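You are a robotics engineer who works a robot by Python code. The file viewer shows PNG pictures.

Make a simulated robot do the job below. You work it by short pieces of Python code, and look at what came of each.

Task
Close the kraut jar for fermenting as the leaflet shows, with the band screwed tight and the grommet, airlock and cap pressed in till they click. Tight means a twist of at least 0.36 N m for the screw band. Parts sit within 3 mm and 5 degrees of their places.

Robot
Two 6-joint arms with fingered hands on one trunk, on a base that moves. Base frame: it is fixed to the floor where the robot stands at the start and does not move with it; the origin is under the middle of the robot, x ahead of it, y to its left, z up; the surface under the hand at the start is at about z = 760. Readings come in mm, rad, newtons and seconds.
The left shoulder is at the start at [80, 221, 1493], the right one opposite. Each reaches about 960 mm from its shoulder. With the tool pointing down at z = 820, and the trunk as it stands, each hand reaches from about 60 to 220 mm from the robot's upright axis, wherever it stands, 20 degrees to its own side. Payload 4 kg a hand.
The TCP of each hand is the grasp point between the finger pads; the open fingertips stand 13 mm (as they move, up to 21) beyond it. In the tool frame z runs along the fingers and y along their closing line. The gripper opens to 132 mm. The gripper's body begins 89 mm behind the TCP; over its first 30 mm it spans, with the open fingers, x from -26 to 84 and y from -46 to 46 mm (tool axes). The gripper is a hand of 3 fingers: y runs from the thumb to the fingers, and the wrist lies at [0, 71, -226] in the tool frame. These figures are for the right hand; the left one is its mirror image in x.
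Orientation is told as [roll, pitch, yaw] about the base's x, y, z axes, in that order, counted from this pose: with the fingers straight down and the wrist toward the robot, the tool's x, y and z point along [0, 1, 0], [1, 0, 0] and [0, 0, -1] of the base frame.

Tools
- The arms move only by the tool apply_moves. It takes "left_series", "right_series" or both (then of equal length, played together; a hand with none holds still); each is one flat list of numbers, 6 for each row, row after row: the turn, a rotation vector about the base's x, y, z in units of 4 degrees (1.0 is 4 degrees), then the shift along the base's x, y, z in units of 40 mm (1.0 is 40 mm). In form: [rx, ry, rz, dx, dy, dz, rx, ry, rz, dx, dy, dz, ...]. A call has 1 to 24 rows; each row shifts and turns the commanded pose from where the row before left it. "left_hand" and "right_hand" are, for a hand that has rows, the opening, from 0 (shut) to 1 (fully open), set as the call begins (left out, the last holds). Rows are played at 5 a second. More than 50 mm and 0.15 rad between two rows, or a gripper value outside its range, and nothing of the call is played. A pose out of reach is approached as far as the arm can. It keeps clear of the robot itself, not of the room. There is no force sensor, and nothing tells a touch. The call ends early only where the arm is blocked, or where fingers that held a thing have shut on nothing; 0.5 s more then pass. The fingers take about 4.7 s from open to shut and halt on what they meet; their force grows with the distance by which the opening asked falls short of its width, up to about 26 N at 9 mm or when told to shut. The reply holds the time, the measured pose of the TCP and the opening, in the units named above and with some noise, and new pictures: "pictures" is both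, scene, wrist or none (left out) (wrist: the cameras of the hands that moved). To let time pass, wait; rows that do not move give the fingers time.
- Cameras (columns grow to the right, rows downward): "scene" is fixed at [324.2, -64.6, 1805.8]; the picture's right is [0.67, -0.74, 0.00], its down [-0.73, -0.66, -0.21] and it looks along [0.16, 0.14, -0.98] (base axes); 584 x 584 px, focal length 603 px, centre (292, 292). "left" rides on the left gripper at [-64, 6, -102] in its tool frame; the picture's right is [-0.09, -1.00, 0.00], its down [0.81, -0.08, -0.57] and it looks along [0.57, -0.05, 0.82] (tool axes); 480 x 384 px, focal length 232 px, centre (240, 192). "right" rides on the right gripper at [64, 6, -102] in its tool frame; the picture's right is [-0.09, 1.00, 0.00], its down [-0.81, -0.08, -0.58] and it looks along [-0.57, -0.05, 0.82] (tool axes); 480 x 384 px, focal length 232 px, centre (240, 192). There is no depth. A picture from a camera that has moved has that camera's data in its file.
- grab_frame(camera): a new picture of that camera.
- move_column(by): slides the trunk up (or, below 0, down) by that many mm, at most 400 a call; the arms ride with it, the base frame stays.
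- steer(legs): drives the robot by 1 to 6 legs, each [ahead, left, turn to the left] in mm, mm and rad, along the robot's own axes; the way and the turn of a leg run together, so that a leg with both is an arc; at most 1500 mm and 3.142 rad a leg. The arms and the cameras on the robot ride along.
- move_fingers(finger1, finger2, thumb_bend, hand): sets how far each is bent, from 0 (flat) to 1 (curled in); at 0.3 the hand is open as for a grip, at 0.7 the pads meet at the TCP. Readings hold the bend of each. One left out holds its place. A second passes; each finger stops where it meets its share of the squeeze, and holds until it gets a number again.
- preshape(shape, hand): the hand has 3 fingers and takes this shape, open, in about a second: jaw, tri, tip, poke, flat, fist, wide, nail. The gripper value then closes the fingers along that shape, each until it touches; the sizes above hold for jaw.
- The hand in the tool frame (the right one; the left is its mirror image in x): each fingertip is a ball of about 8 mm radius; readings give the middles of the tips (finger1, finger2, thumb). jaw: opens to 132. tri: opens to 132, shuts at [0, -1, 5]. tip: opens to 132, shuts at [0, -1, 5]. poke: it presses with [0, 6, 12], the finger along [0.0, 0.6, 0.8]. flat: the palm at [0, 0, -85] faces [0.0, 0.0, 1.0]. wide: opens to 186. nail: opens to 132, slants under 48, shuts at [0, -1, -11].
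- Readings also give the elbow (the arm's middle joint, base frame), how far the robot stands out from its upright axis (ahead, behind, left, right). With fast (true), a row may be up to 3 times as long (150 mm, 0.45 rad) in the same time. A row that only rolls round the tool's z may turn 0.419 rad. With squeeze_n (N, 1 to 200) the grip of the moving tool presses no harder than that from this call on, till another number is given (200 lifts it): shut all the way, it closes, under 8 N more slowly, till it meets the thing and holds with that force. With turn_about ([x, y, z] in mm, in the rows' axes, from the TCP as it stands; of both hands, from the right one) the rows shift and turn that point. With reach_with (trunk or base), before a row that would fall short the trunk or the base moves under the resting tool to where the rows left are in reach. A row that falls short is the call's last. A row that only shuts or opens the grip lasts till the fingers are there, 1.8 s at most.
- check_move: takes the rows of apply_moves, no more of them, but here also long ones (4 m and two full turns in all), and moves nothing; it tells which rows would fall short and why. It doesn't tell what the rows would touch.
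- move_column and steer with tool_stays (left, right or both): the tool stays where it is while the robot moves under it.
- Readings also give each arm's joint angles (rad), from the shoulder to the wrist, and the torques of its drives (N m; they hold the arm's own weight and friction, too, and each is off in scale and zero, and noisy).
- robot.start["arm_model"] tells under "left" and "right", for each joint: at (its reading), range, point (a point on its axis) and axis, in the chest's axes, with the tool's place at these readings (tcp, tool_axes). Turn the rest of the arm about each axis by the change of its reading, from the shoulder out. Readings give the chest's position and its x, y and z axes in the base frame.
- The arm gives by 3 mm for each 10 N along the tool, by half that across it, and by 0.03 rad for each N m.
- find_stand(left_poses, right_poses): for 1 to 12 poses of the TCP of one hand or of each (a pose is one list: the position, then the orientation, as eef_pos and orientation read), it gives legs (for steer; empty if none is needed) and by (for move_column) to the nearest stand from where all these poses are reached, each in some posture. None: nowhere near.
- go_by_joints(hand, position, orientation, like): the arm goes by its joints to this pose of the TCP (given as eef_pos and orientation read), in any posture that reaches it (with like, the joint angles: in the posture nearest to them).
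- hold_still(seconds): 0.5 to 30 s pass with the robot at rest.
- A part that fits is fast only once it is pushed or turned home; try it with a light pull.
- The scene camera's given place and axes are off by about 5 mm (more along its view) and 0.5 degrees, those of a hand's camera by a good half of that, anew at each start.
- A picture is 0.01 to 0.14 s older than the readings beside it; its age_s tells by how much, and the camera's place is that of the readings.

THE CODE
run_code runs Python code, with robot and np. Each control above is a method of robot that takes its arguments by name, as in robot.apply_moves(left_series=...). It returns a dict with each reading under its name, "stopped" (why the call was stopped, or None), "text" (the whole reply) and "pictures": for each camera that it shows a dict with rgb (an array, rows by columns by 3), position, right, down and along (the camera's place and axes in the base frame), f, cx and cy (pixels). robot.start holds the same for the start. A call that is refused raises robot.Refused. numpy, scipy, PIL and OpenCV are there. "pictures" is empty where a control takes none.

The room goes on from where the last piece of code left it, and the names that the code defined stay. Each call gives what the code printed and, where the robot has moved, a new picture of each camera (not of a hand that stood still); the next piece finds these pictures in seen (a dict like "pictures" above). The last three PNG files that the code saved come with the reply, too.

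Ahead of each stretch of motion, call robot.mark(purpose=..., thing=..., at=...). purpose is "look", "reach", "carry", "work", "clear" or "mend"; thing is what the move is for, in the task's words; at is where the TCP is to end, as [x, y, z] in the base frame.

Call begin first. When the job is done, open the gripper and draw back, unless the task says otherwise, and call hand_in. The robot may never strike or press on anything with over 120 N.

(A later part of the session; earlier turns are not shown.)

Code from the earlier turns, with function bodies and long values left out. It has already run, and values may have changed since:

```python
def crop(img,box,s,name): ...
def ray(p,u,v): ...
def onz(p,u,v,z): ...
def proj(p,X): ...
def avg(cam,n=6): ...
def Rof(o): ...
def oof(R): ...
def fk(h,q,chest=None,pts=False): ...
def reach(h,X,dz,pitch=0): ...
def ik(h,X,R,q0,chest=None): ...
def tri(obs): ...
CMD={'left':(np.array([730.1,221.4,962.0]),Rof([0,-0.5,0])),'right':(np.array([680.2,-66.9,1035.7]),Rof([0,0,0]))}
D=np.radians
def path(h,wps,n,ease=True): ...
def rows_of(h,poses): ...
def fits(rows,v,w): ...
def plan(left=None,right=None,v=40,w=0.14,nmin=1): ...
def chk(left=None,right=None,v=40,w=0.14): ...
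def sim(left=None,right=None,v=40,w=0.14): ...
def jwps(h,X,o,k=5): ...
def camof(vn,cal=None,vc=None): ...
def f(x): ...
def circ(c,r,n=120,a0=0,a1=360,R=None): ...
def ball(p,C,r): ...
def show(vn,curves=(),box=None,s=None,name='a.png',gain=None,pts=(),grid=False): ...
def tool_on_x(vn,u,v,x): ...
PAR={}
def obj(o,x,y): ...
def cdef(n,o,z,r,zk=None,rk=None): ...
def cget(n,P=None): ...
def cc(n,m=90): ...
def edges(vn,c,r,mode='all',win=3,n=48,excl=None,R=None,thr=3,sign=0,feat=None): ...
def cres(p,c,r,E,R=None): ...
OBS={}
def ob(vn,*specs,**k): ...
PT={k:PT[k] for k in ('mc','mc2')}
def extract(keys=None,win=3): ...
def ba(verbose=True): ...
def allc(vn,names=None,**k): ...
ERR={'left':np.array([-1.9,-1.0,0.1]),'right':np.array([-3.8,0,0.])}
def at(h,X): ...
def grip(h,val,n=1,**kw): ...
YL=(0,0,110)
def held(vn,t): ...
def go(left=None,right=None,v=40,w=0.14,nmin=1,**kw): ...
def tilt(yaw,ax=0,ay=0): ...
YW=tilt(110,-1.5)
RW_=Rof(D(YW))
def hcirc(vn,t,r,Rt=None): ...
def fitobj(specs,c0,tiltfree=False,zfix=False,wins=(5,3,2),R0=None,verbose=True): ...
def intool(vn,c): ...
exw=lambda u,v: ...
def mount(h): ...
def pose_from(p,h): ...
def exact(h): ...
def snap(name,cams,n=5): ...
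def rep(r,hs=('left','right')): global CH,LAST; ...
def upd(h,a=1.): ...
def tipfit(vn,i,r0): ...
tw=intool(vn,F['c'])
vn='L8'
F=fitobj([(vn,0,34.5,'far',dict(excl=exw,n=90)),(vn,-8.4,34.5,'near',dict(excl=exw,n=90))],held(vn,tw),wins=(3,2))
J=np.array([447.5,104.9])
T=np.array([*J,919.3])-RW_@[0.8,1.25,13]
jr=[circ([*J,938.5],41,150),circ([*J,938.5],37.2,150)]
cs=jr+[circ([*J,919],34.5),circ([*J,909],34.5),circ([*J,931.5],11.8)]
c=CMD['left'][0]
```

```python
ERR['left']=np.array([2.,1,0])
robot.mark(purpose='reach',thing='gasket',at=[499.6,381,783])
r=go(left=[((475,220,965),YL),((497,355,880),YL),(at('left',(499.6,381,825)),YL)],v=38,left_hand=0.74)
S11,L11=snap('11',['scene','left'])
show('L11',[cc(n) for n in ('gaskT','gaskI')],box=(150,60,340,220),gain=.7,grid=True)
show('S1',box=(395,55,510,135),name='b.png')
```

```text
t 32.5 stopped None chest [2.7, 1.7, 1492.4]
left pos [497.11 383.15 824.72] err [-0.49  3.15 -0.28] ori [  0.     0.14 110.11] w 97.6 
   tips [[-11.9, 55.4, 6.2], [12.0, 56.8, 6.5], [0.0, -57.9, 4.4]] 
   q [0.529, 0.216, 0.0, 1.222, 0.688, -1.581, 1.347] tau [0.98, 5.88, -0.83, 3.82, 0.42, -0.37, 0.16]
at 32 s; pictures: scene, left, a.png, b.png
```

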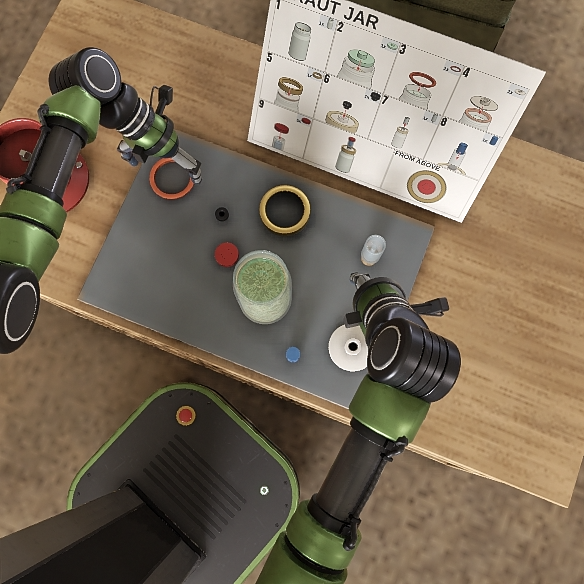

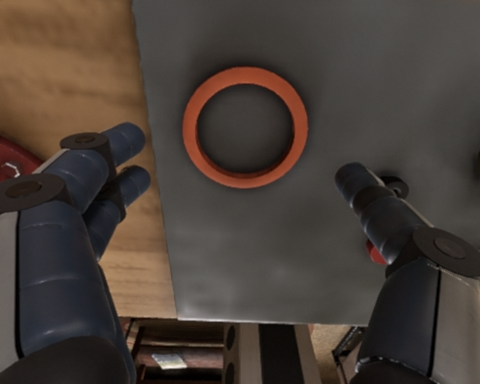

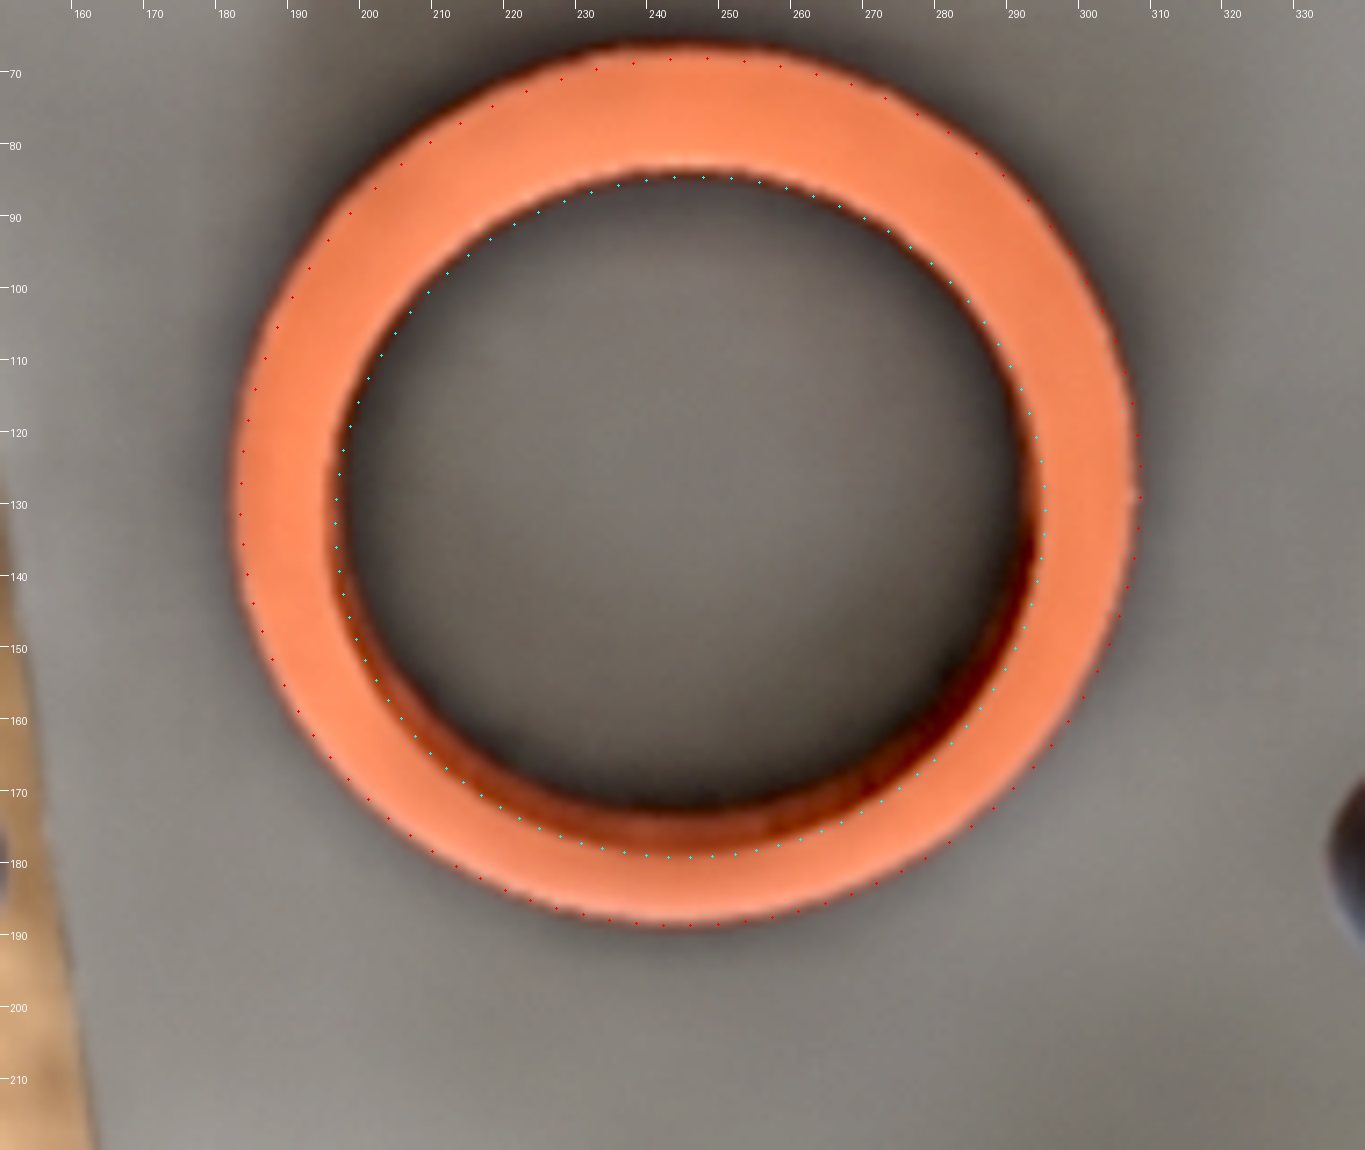

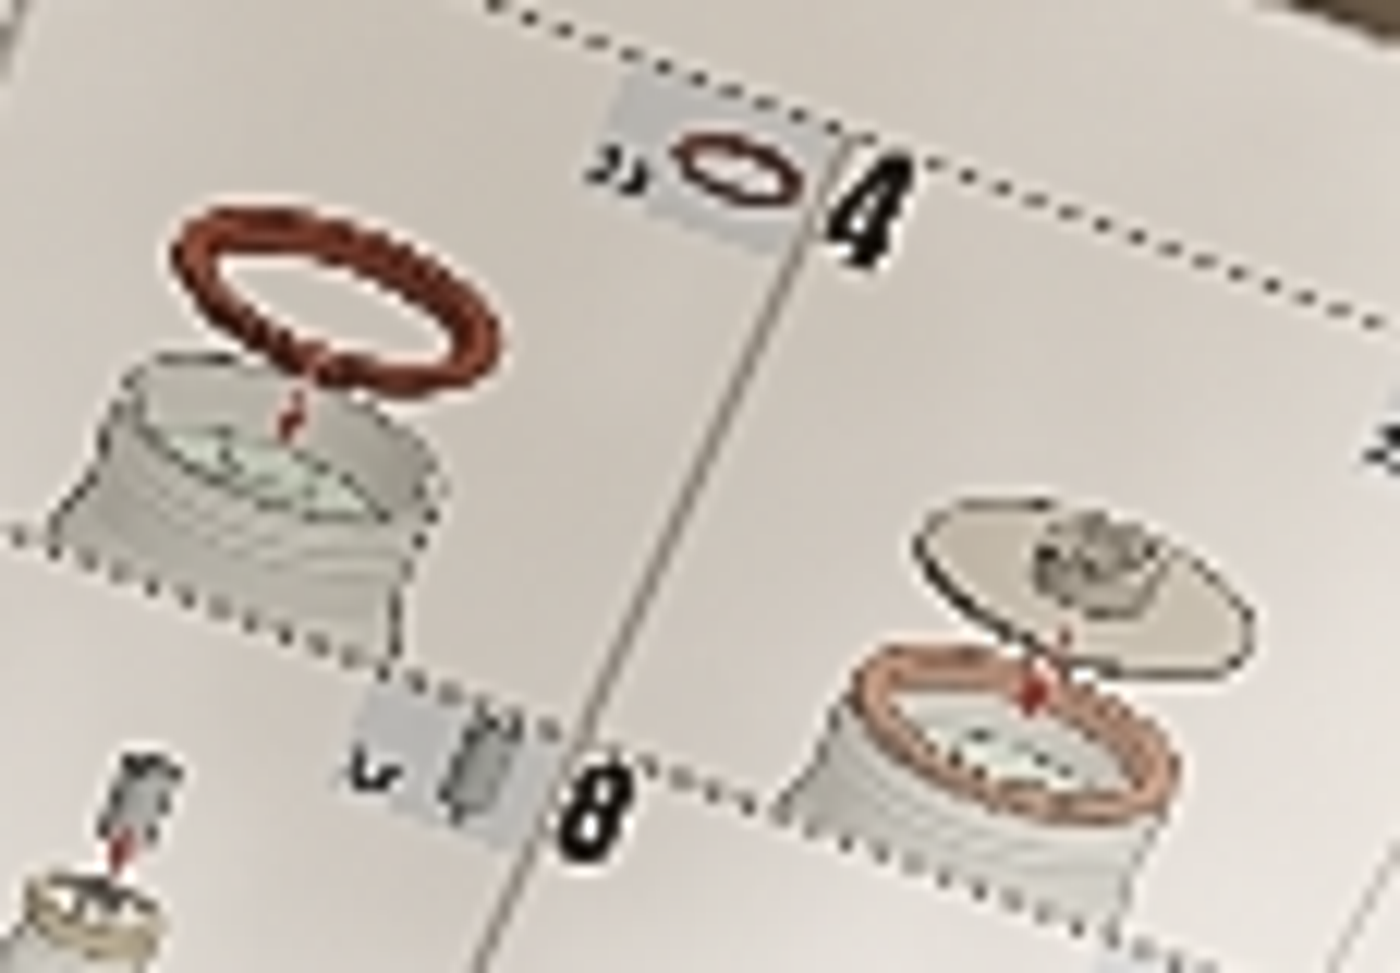

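```python
for k in [('S1','gaskB'),('S0','capB'),('R0','floB'),('R1','floB')]: OBS.pop(k,None)
ob('L11','gaskT','gaskI'); ob('L11','gaskIB:far',feat=lambda im:im[...,0]-im[...,2],excl=lambda u,v:v<165 or u>260)
PAR['mat']=771
ob('L10','capT','lidT'); ob('L9','capT','lidT'); ob('L10','lidH:near',win=1.5);ob('L9','lidH:near',win=1.5)
cdef('jarI','jar',938.3,37.3)
ob('L9','jarT:far',excl=lambda u,v:(u<192) or (u>297 and v>183),n=90); ob('L9','jarI:near',n=90,excl=lambda u,v:(200<u<235) or u<182 or u>300)
ob('L10','jarT:far',excl=lambda u,v:(u<218) or (u>268 and v>150),n=90); ob('L10','jarI:near',n=90,excl=lambda u,v:(213<u<245) or u<190 or u>285)
ob('L1','jarI:near',n=90,excl=lambda u,v:u<303 or u>343); ob('R1','jarI:near',n=90,excl=lambda u,v:u<118 or u>158);ob('S1','jarI:near')
PT['mc2'].append(('L11',177,319))
extract(win=2.5);ba(False);extract(win=1.8);ba()
allc('L11',['gaskT','gaskI','gaskIB'],box=(170,60,320,200),gain=.6)
```

```text
scene [-0.46 -0.39 -1.86 -4.06  3.69  1.02]
left [-1.45  1.96  2.82 -2.81 -1.49  3.38]
right [ 0.77  1.7   3.06  1.87 -7.11 -2.85]
{'L1': [0.0, -0.1, 0.0, 0.7, 0.3, -0.2], 'L10': [0.2, 0.5, 0.4, -2.8, -0.5, 0.6], 'L11': [0.2, 0.2, 0.1, -0.0, 1.3, -0.1], 'L2': [0.0, -0.1, -0.2, 1.0, -0.0, -0.0], 'L3': [-0.4, 0.2, 0.0, -0.6, -1.5, -0.3], 'L5': [0.0, -0.1, 0.1, 0.4, 0.1, 0.1], 'L9': [0.2, -0.4, -0.1, 0.2, 0.2, 0.6], 'R0': [0.2, 0.1, -0.0, -0.2, -0.1, 0.7], 'R1': [-0.3, 0.1, -0.1, 0.0, -1.7, -1.3]}
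air.x=625.2(0.4), air.y=18.1(0.4), airT.r=16.8(0.2), airT.z=856.9(0.8), band.x=587.7(0.4), band.y=185.9(0.3), bandI.r=34.4(0.1), bandT.r=45.0(0.1), bandT.z=791.5(0.7), bossT.r=14.0(0.1), bossT.z=788.5(0.9), cap.x=459.8(0.4), cap.y=208.5(0.3), capT.r=21.2(0.1), capT.z=782.6(0.8), flo.x=405.9(0.6), flo.y=2.5(0.4), floT.r=11.6(0.1), floT.z=804.8(0.9), gask.x=499.4(0.4), gask.y=381.7(0.4), gaskI.r=32.8(0.1), gaskT.r=41.2(0.1), gaskT.z=778.8(0.8), grom.x=507.4(0.4), grom.y=264.3(0.3), gromH.r=4.8(0.1), gromT.r=11.8(0.3), gromT.z=786.9(0.9), jar.x=447.7(0.4), jar.y=105.0(0.3), jarI.r=37.2(0.3), jarI.z=938.4(0.6), jarT.r=41.0(0.2), jarT.z=938.9(0.7), knobB.z=783.2(0.8), knobT.r=11.8(0.1), knobT.z=794.4(0.7), lid.x=484.8(0.5), lid.y=-63.7(0.4), lidH.r=7.5(0.2), lidT.r=41.4(0.1), lidT.z=778.3(0.8), mat=771.4(0.9), mc.x=412.7(1.2), mc.y=-155.3(0.9), mc.z=767.9(2.4), mc2.x=227.6(1.4), mc2.y=349.8(0.9), mc2.z=769.2(1.5), w2.x=289.5(0.7), w2.y=292.1(0.6), wt.x=291.8(0.5), wt.y=285.1(0.3), wtB.z=773.6(0.9), wtT.r=34.3(0.2), wtT.z=782.2(0.9)
L1/wtT n21 -0.04/0.72; L1/jarT n23 0.11/0.81; L1/knobB n14 0.24/0.53; L2/knobT n47 0.13/0.71; R1/jarT n10 -0.49/0.64; L3/wtT n12 0.21/0.63; L3/knobT n40 0.04/0.62; L3/knobB n47 -0.14/0.55; L5/knobT2 n29 0.39/0.79; L5/knobB2 n46 0.01/0.70; L10/jarI n11 0.33/0.66; L1/jarI n15 0.10/0.79; R1/jarI n11 -0.22/0.59; S1/jarI n16 -0.10/0.91; L2/tip0 n2 -0.50/0.07; L3/tip2 n2 -0.99/0.63; L6/tip2 n2 0.45/0.49; mir/-12 n2 -0.01/0.69
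at 32 s; pictures: a.png
```

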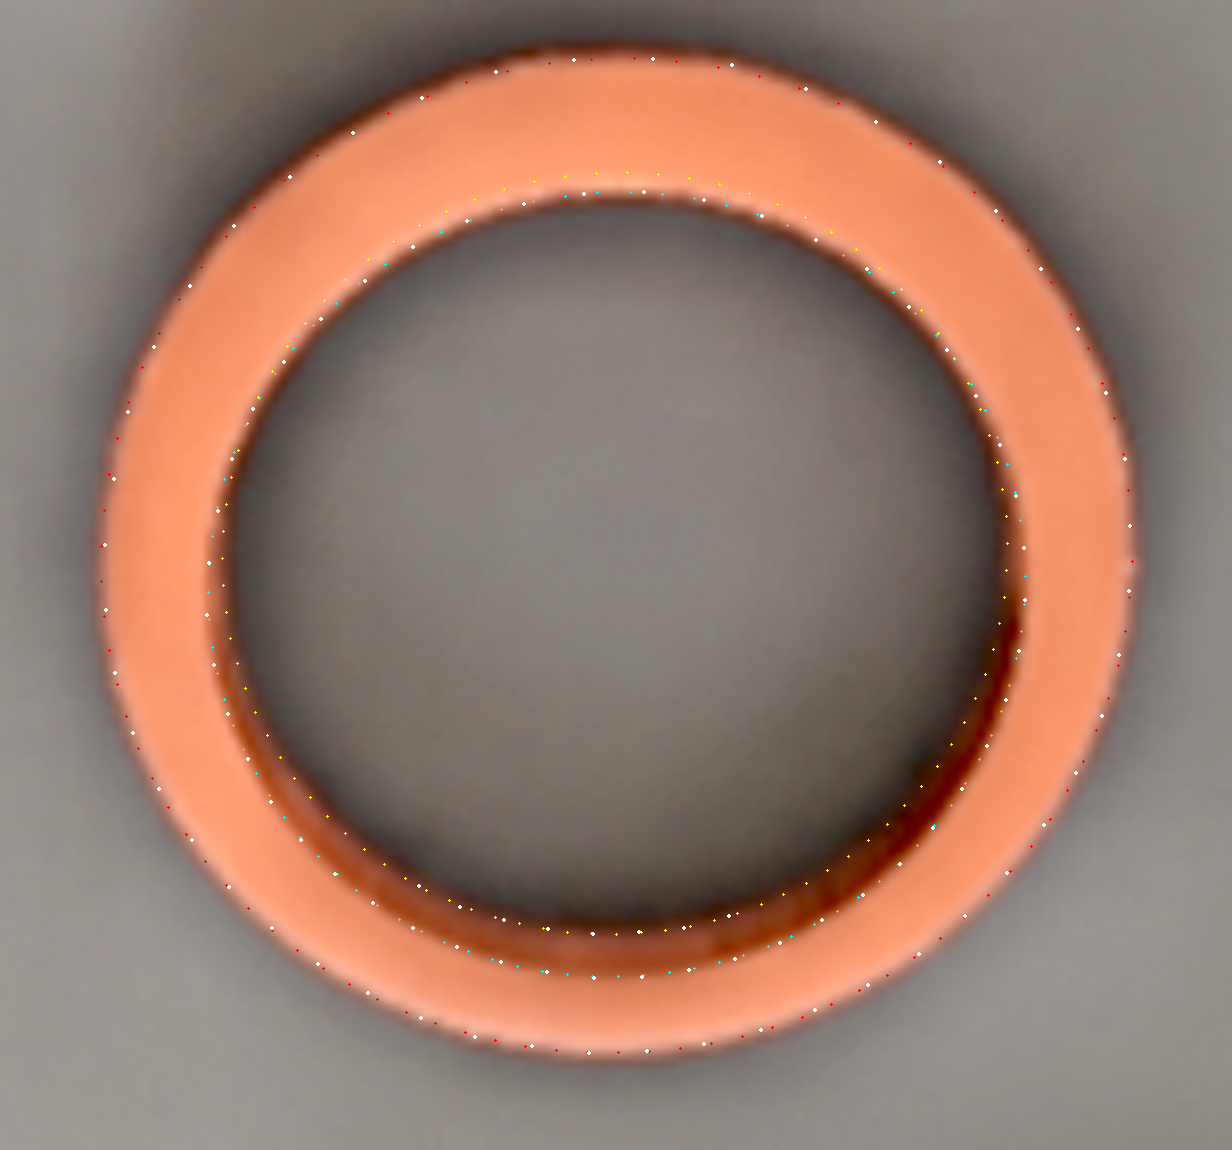

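```python
upd('left'); ERR['left'][2]=0
YG=tilt(110,-1.0); RG=Rof(D(YG))
T=np.array([PAR['gask.x'],PAR['gask.y'],776.3])-RG@[0,0.5,5]
r=go(left=[(at('left',T+[0,0,22]),YG),(at('left',T+[0,0,6]),YG),(at('left',T),YG)],v=11,left_hand=0.68)
L12,=snap('12',['left'])
print(intool('L12',cget('gaskT')[0]),[held('L12',t) for t in L12['tips']])
show('L12',[cc(n) for n in ('gaskT','gaskI')],box=(120,70,370,240),gain=.7,grid=True)
```

```text
t 34.0 stopped None chest [2.4, 1.5, 1492.4]
left pos [499.52 379.77 783.  ] err [-0.59  1.76  1.71] ori [ -0.02  -0.79 109.96] w 89.7 
   tips [[-12.3, 52.7, 5.8], [12.2, 53.1, 4.8], [-0.3, -54.1, 4.3]] 
   q [0.51, 0.262, 0.0, 1.033, 0.681, -1.457, 1.272] tau [1.9, 7.14, -1.06, 3.83, 0.37, -0.25, -0.04]
[-0.57  1.8   4.18] [array([493.06, 433.57, 777.93]), array([469.9 , 425.57, 778.92]), array([518.25, 329.08, 777.96])]
at 34 s; pictures: scene, left, a.png
```

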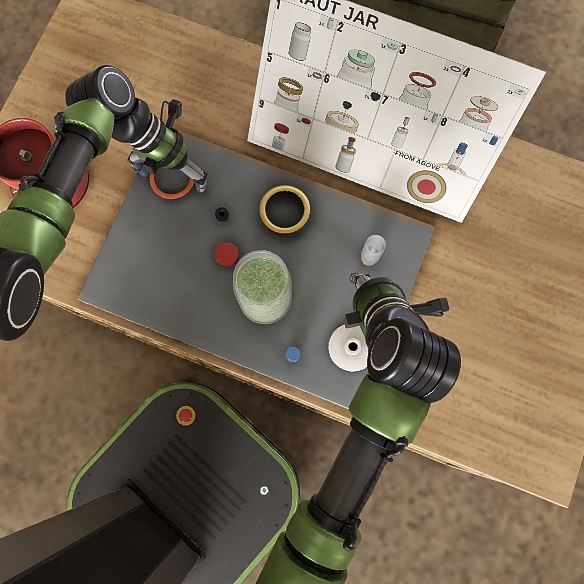

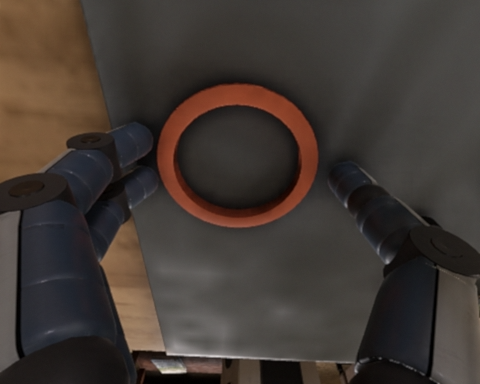

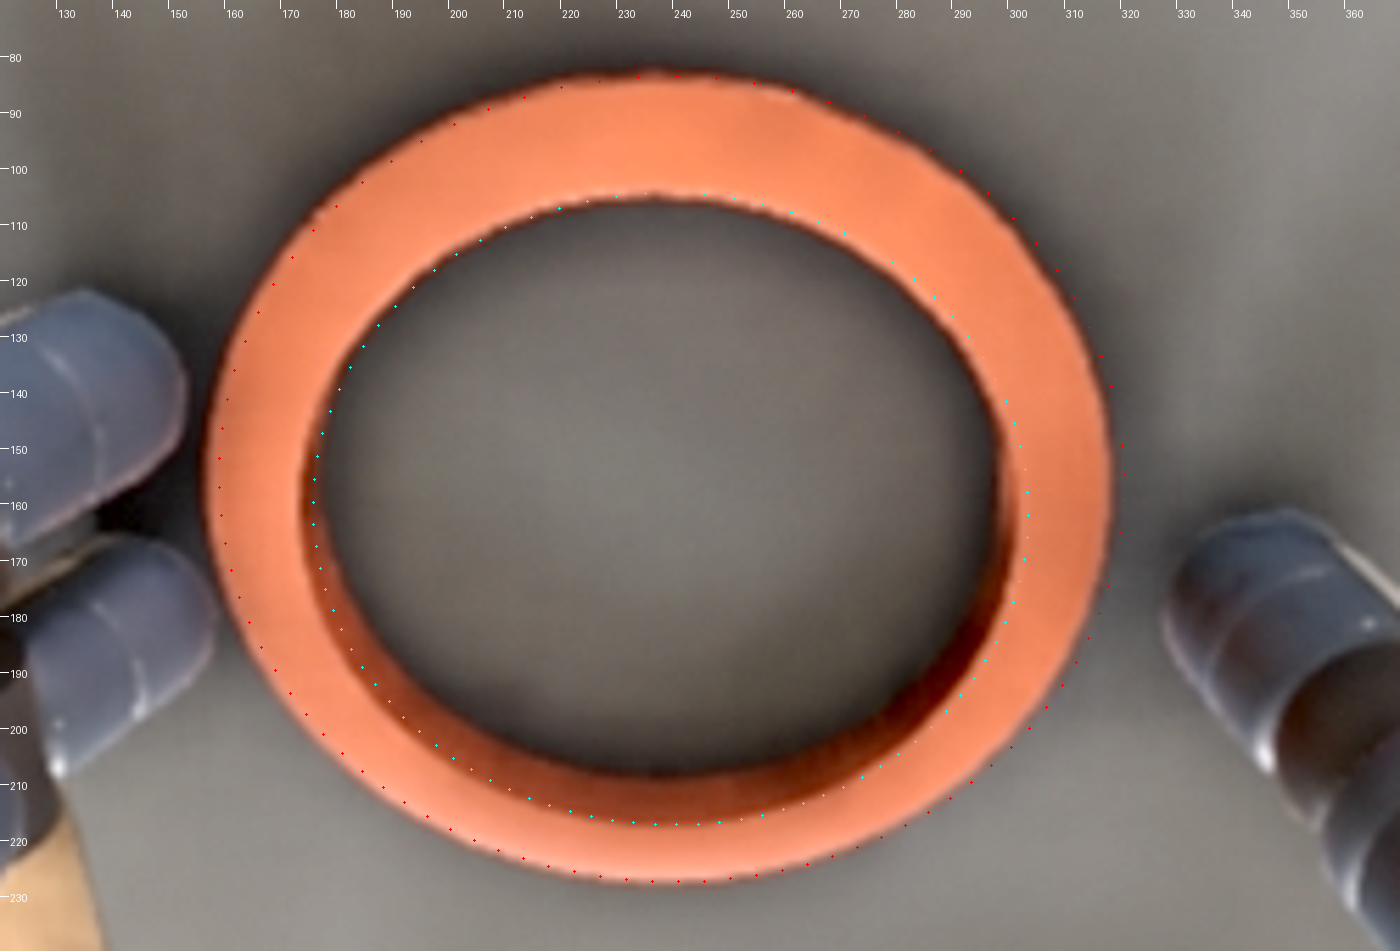

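```python
c=CMD['left'][0]
r=go(left=[(c+RG@[0,1.5,0]+[0,0,-1.5],YG)],nmin=1,left_hand=0.0,squeeze_n=6)
def gfit(vn,t=(0,0.5,4),**k):
    ex=lambda u,v:(u<168 and v>118) or (u>305 and v>155)
    F=fitobj([(vn,0,41.2,'all',dict(n=90,excl=ex)),(vn,0,32.8,'all',dict(n=90))],held(vn,t),**k); print(vn,'in tool',intool(vn,F['c'])); return F
L13,=snap('13',['left'])
F=gfit('L13',tiltfree=True)
show('L13',F['curves'],box=(120,70,370,240),gain=.7,grid=True)
```

```text
t 34.8 stopped None chest [2.8, 0.3, 1492.3]
left pos [501.17 379.28 783.48] err [ 1.58 -0.14  3.66] ori [ -0.14  -0.69 109.97] w 78.1 
   tips [[-10.9, 48.6, 4.7], [12.5, 45.5, 4.9], [-0.5, -48.9, 3.9]] 
   q [0.511, 0.265, 0.0, 1.028, 0.682, -1.454, 1.269] tau [1.51, 4.26, -0.23, 3.58, -0.15, -0.46, 0.08]
fit [501.19 379.05 779.67   0.09  -0.15] [(69, -0.23, 0.34), (90, 0.12, 0.19)]
L13 in tool [ 0.07 -0.27  3.81]
at 35 s; pictures: scene, left, a.png
```

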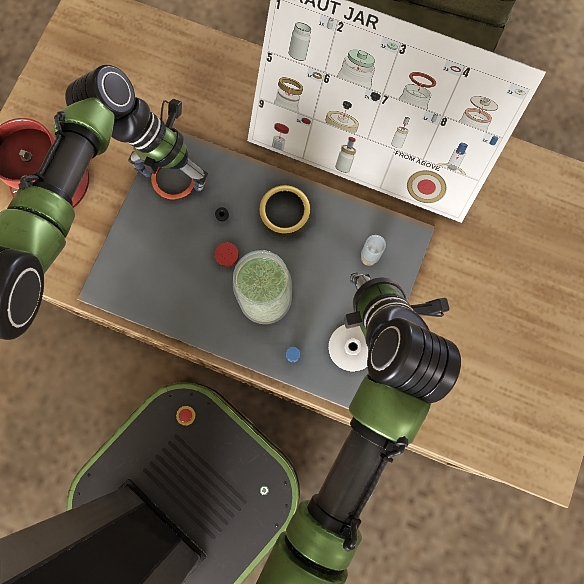

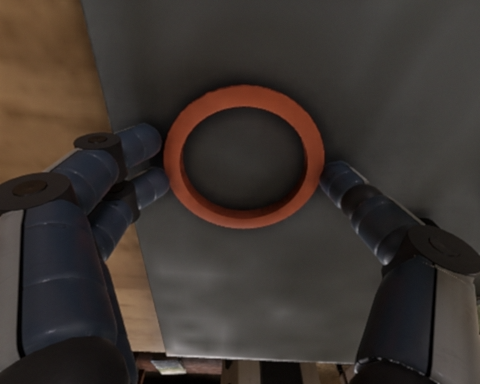

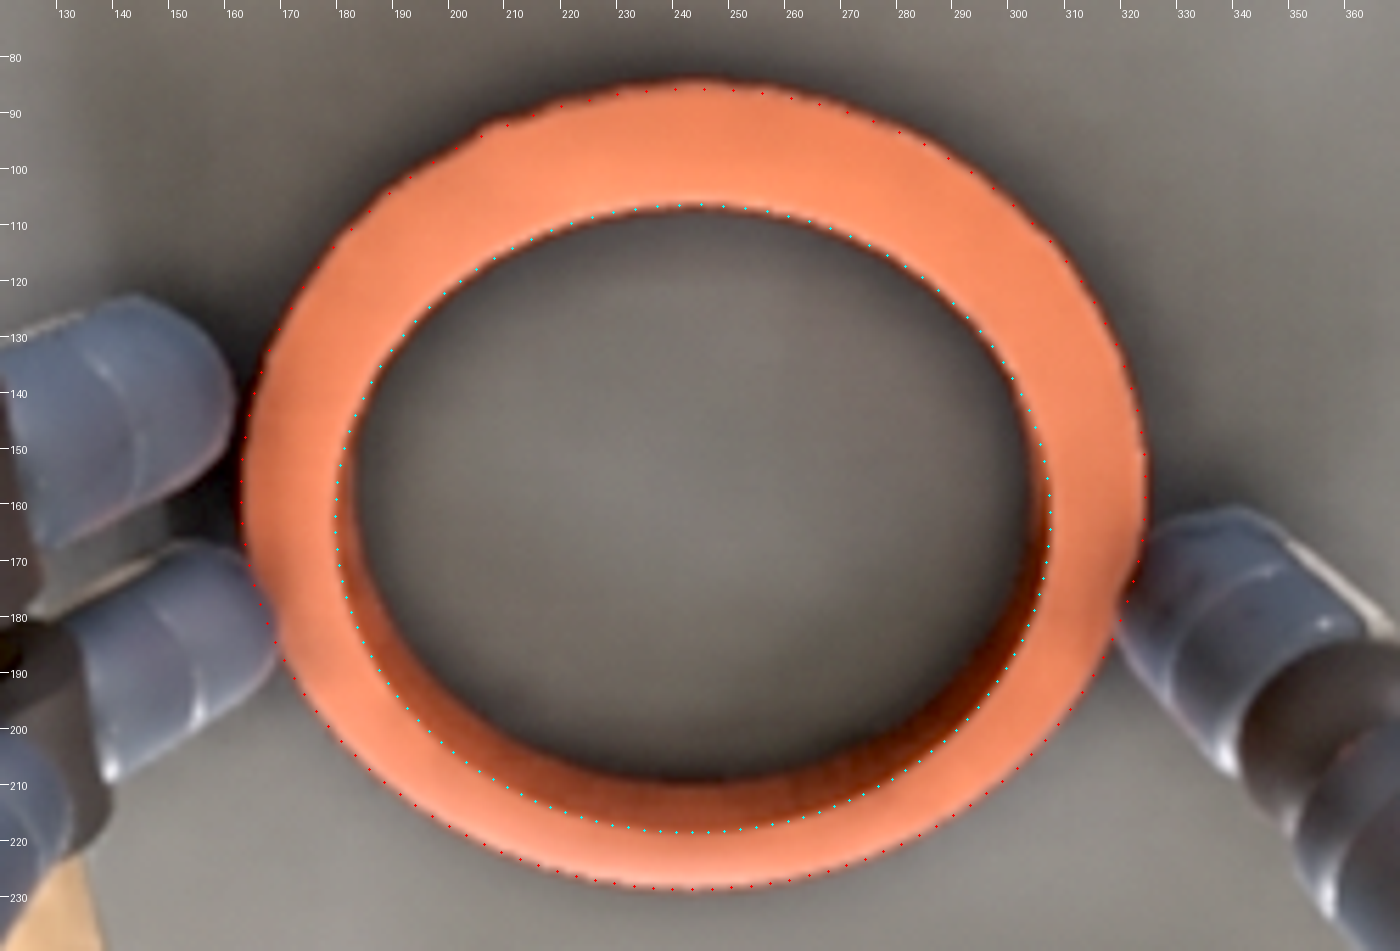

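```python
def steps(h,ds,**kw):
    X,R=CMD[h]; poses=[]
    for d in ds: X=X+np.array(d,float); poses.append((X,R))
    r=robot.apply_moves(**{h+'_series':rows_of(h,poses)},**kw); CMD[h]=poses[-1]; rep(r,[h])
    if r['stopped']:
        print(r['text'])
        if 'now the measured' in r['stopped']: CMD[h]=exact(h)
        raise Exception('stopped')
    return r
robot.mark(purpose='carry',thing='gasket',at=[447.7,105,946])
r=steps('left',[(0,0,z) for z in (1,1,1.5,3,5,5)])
L14,=snap('14',['left'])
F=gfit('L14',tiltfree=True)
show('L14',F['curves'],box=(120,70,370,240),gain=.7,grid=True)
```

```text
t 36.5 stopped None chest [1.5, 1.0, 1491.9]
left pos [500.26 380.24 796.09] err [ 0.66  0.82 -0.23] ori [ -0.03  -0.83 110.07] w 73.8 
   tips [[-11.4, 46.0, 5.1], [12.3, 45.3, 5.1], [0.3, -45.7, 3.6]] 
   q [0.513, 0.246, 0.0, 1.1, 0.675, -1.496, 1.302] tau [1.3, 6.76, -1.02, 4.09, 0.38, -0.54, 0.1]
fit [500.4  380.79 791.51   0.65  -0.41] [(68, -0.24, 0.4), (89, 0.14, 0.37)]
L14 in tool [-0.33  0.4   4.59]
at 36 s; pictures: scene, left, a.png
```

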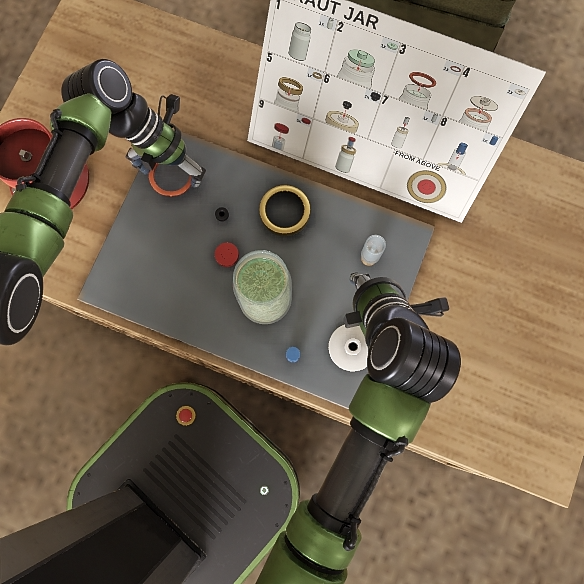

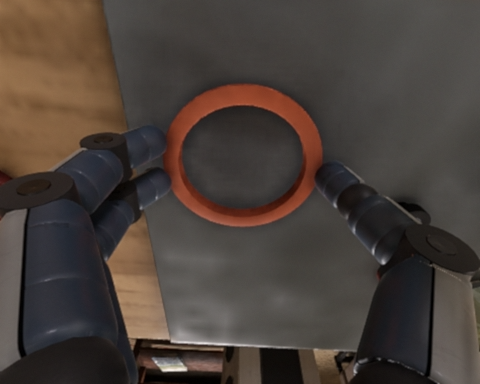

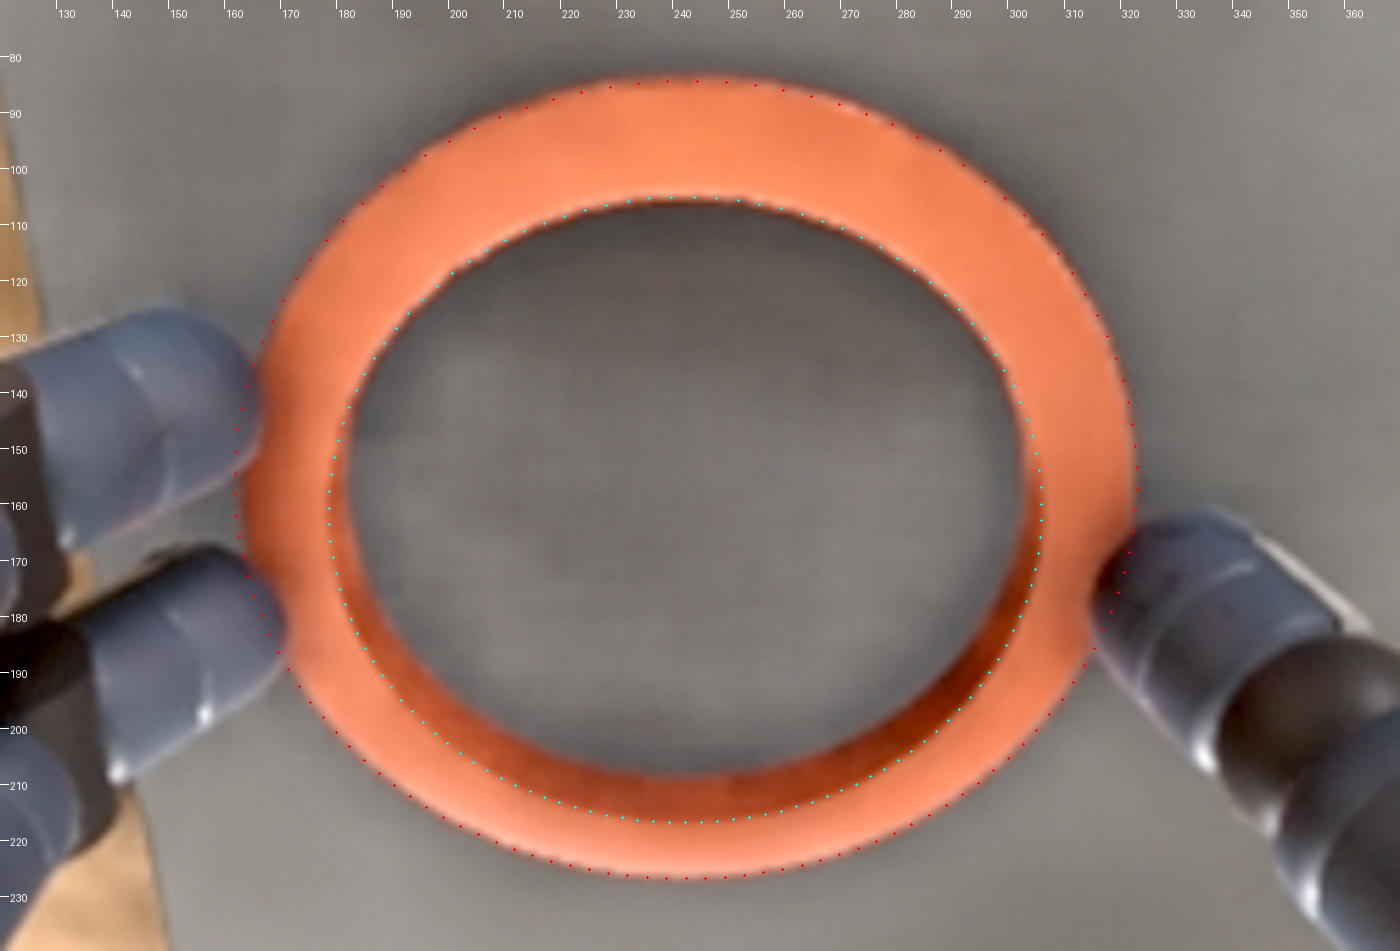

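```python
r=steps('left',[(0,0,4),(0,-1,7),(-1,-2,8),(-1,-3,8),(0,-3,4)])
L15,=snap('15',['left'])
F=gfit('L15',tiltfree=True)
show('L15',F['curves'],box=(120,70,370,240),gain=.7,grid=True)
```

```text
t 38.0 stopped None chest [1.5, 0.9, 1491.9]
left pos [499.45 371.28 826.47] err [ 1.86  0.86 -0.85] ori [  0.04  -0.89 109.97] w 73.8 
   tips [[-11.4, 46.0, 5.1], [12.3, 45.3, 5.1], [0.3, -45.7, 3.6]] 
   q [0.496, 0.201, 0.0, 1.251, 0.675, -1.571, 1.382] tau [0.33, 6.95, -0.42, 4.52, 0.54, -0.47, 0.09]
fit [499.6  371.8  821.81   0.56  -0.18] [(68, -0.21, 0.43), (83, 0.23, 0.68)]
L15 in tool [-0.32  0.36  4.66]
at 38 s; pictures: scene, left, a.png
```

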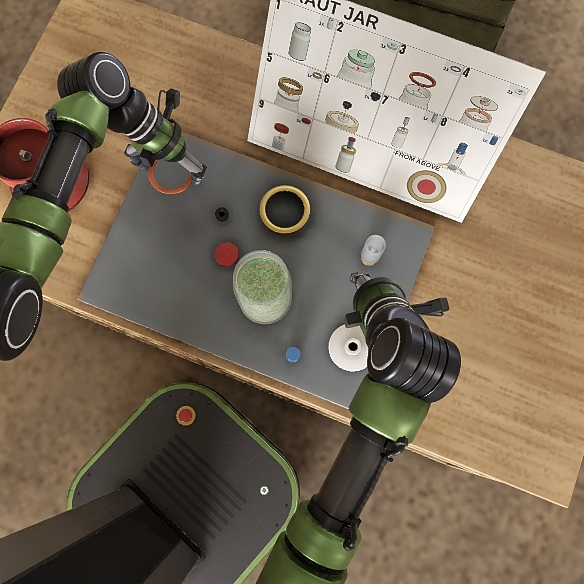

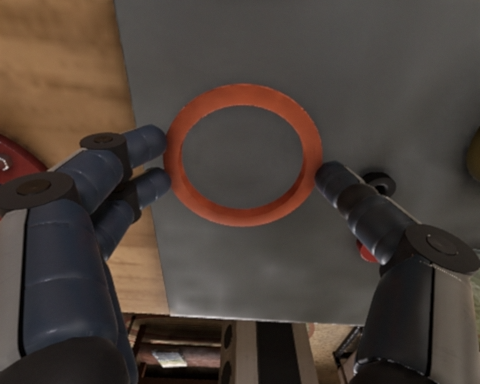

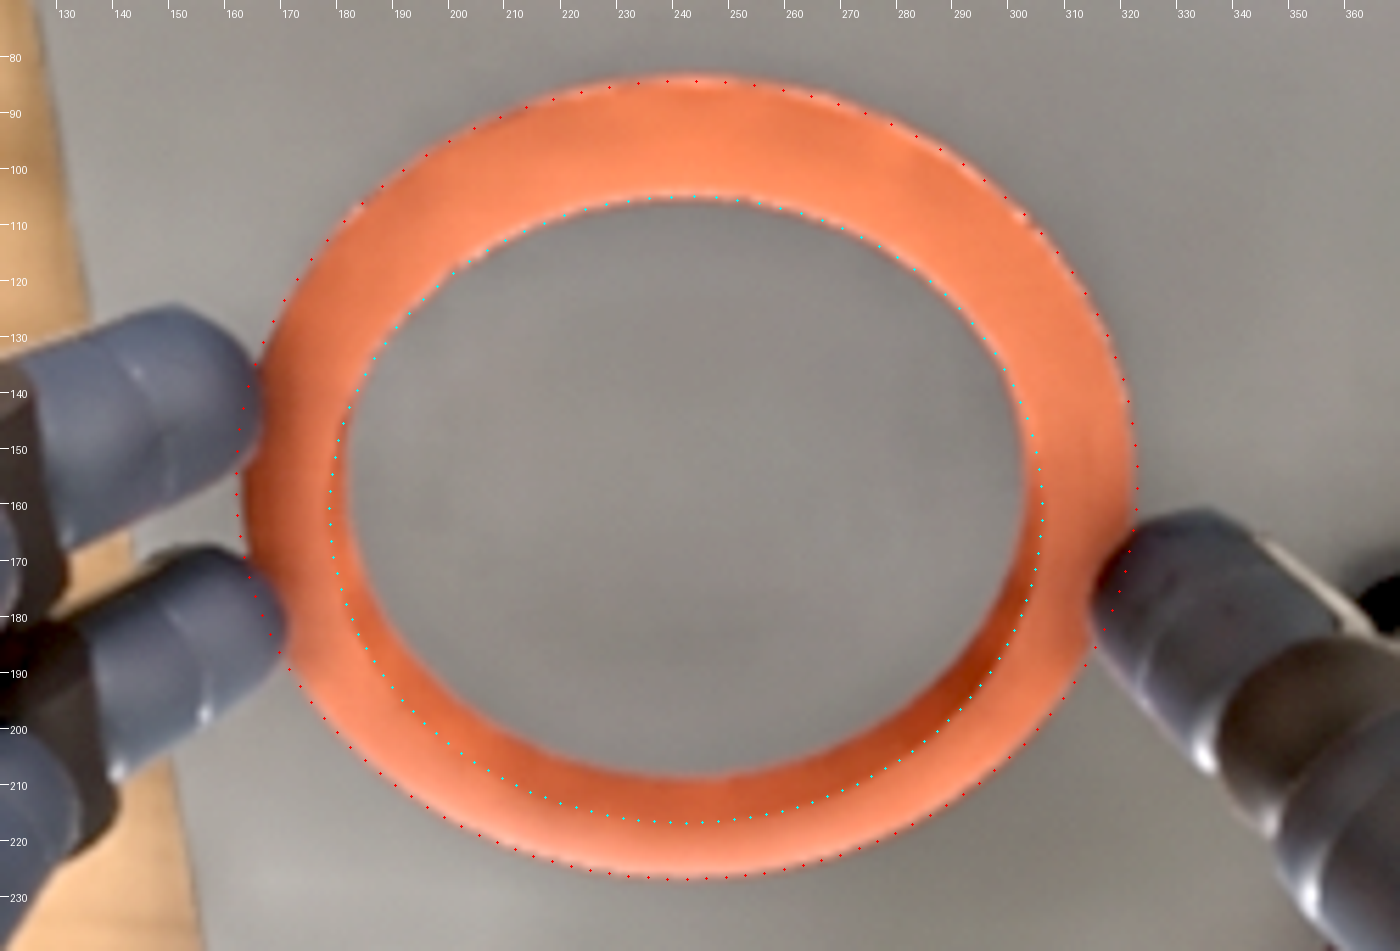

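```python
J=np.array([PAR['jar.x'],PAR['jar.y']])
tg=intool('L15',F['c'])
ERR['left']=np.array([1.7,1.1,0])
T=np.array([*J,956])-RG@tg
r=go(left=[((488,310,915),YG),((465,200,972),YG),(at('left',T),YG)],v=28)
S16,L16,R16=snap('16',['scene','left','right'])
F=gfit('L16',tg,tiltfree=True,wins=(2,1.5))
jr=[circ([*J,938.8],41,150),circ([*J,938.5],37.2,150)]
cs=jr+F['curves']+[circ(F['c']-[0,0,3],41.2),circ(F['c']-[0,0,8],35.5)]
show('L16',jr+F['curves'],box=(120,70,370,240),gain=.8,grid=True)
show('R16',cs,box=(90,270,220,384),gain=.8,grid=True,name='b.png')
```

```text
t 42.1 stopped None chest [2.1, 1.2, 1491.8]
left pos [445.7  102.79 960.86] err [-0.1 -0.6  0.2] ori [  0.03  -0.85 110.01] w 73.7 
   tips [[-11.4, 46.0, 5.1], [12.3, 45.3, 5.1], [0.3, -45.7, 3.6]] 
   q [-0.159, -0.077, 0.0, 1.97, 0.585, -1.525, 2.162] tau [1.52, 2.09, -0.71, 4.83, 0.33, -0.27, 0.08]
fit [445.53 103.28 955.19  -0.47   1.02] [(66, -0.26, 0.5), (77, 0.47, 0.54)]
L16 in tool [-0.01  0.43  5.67]
at 42 s; pictures: scene, left, a.png, b.png
```

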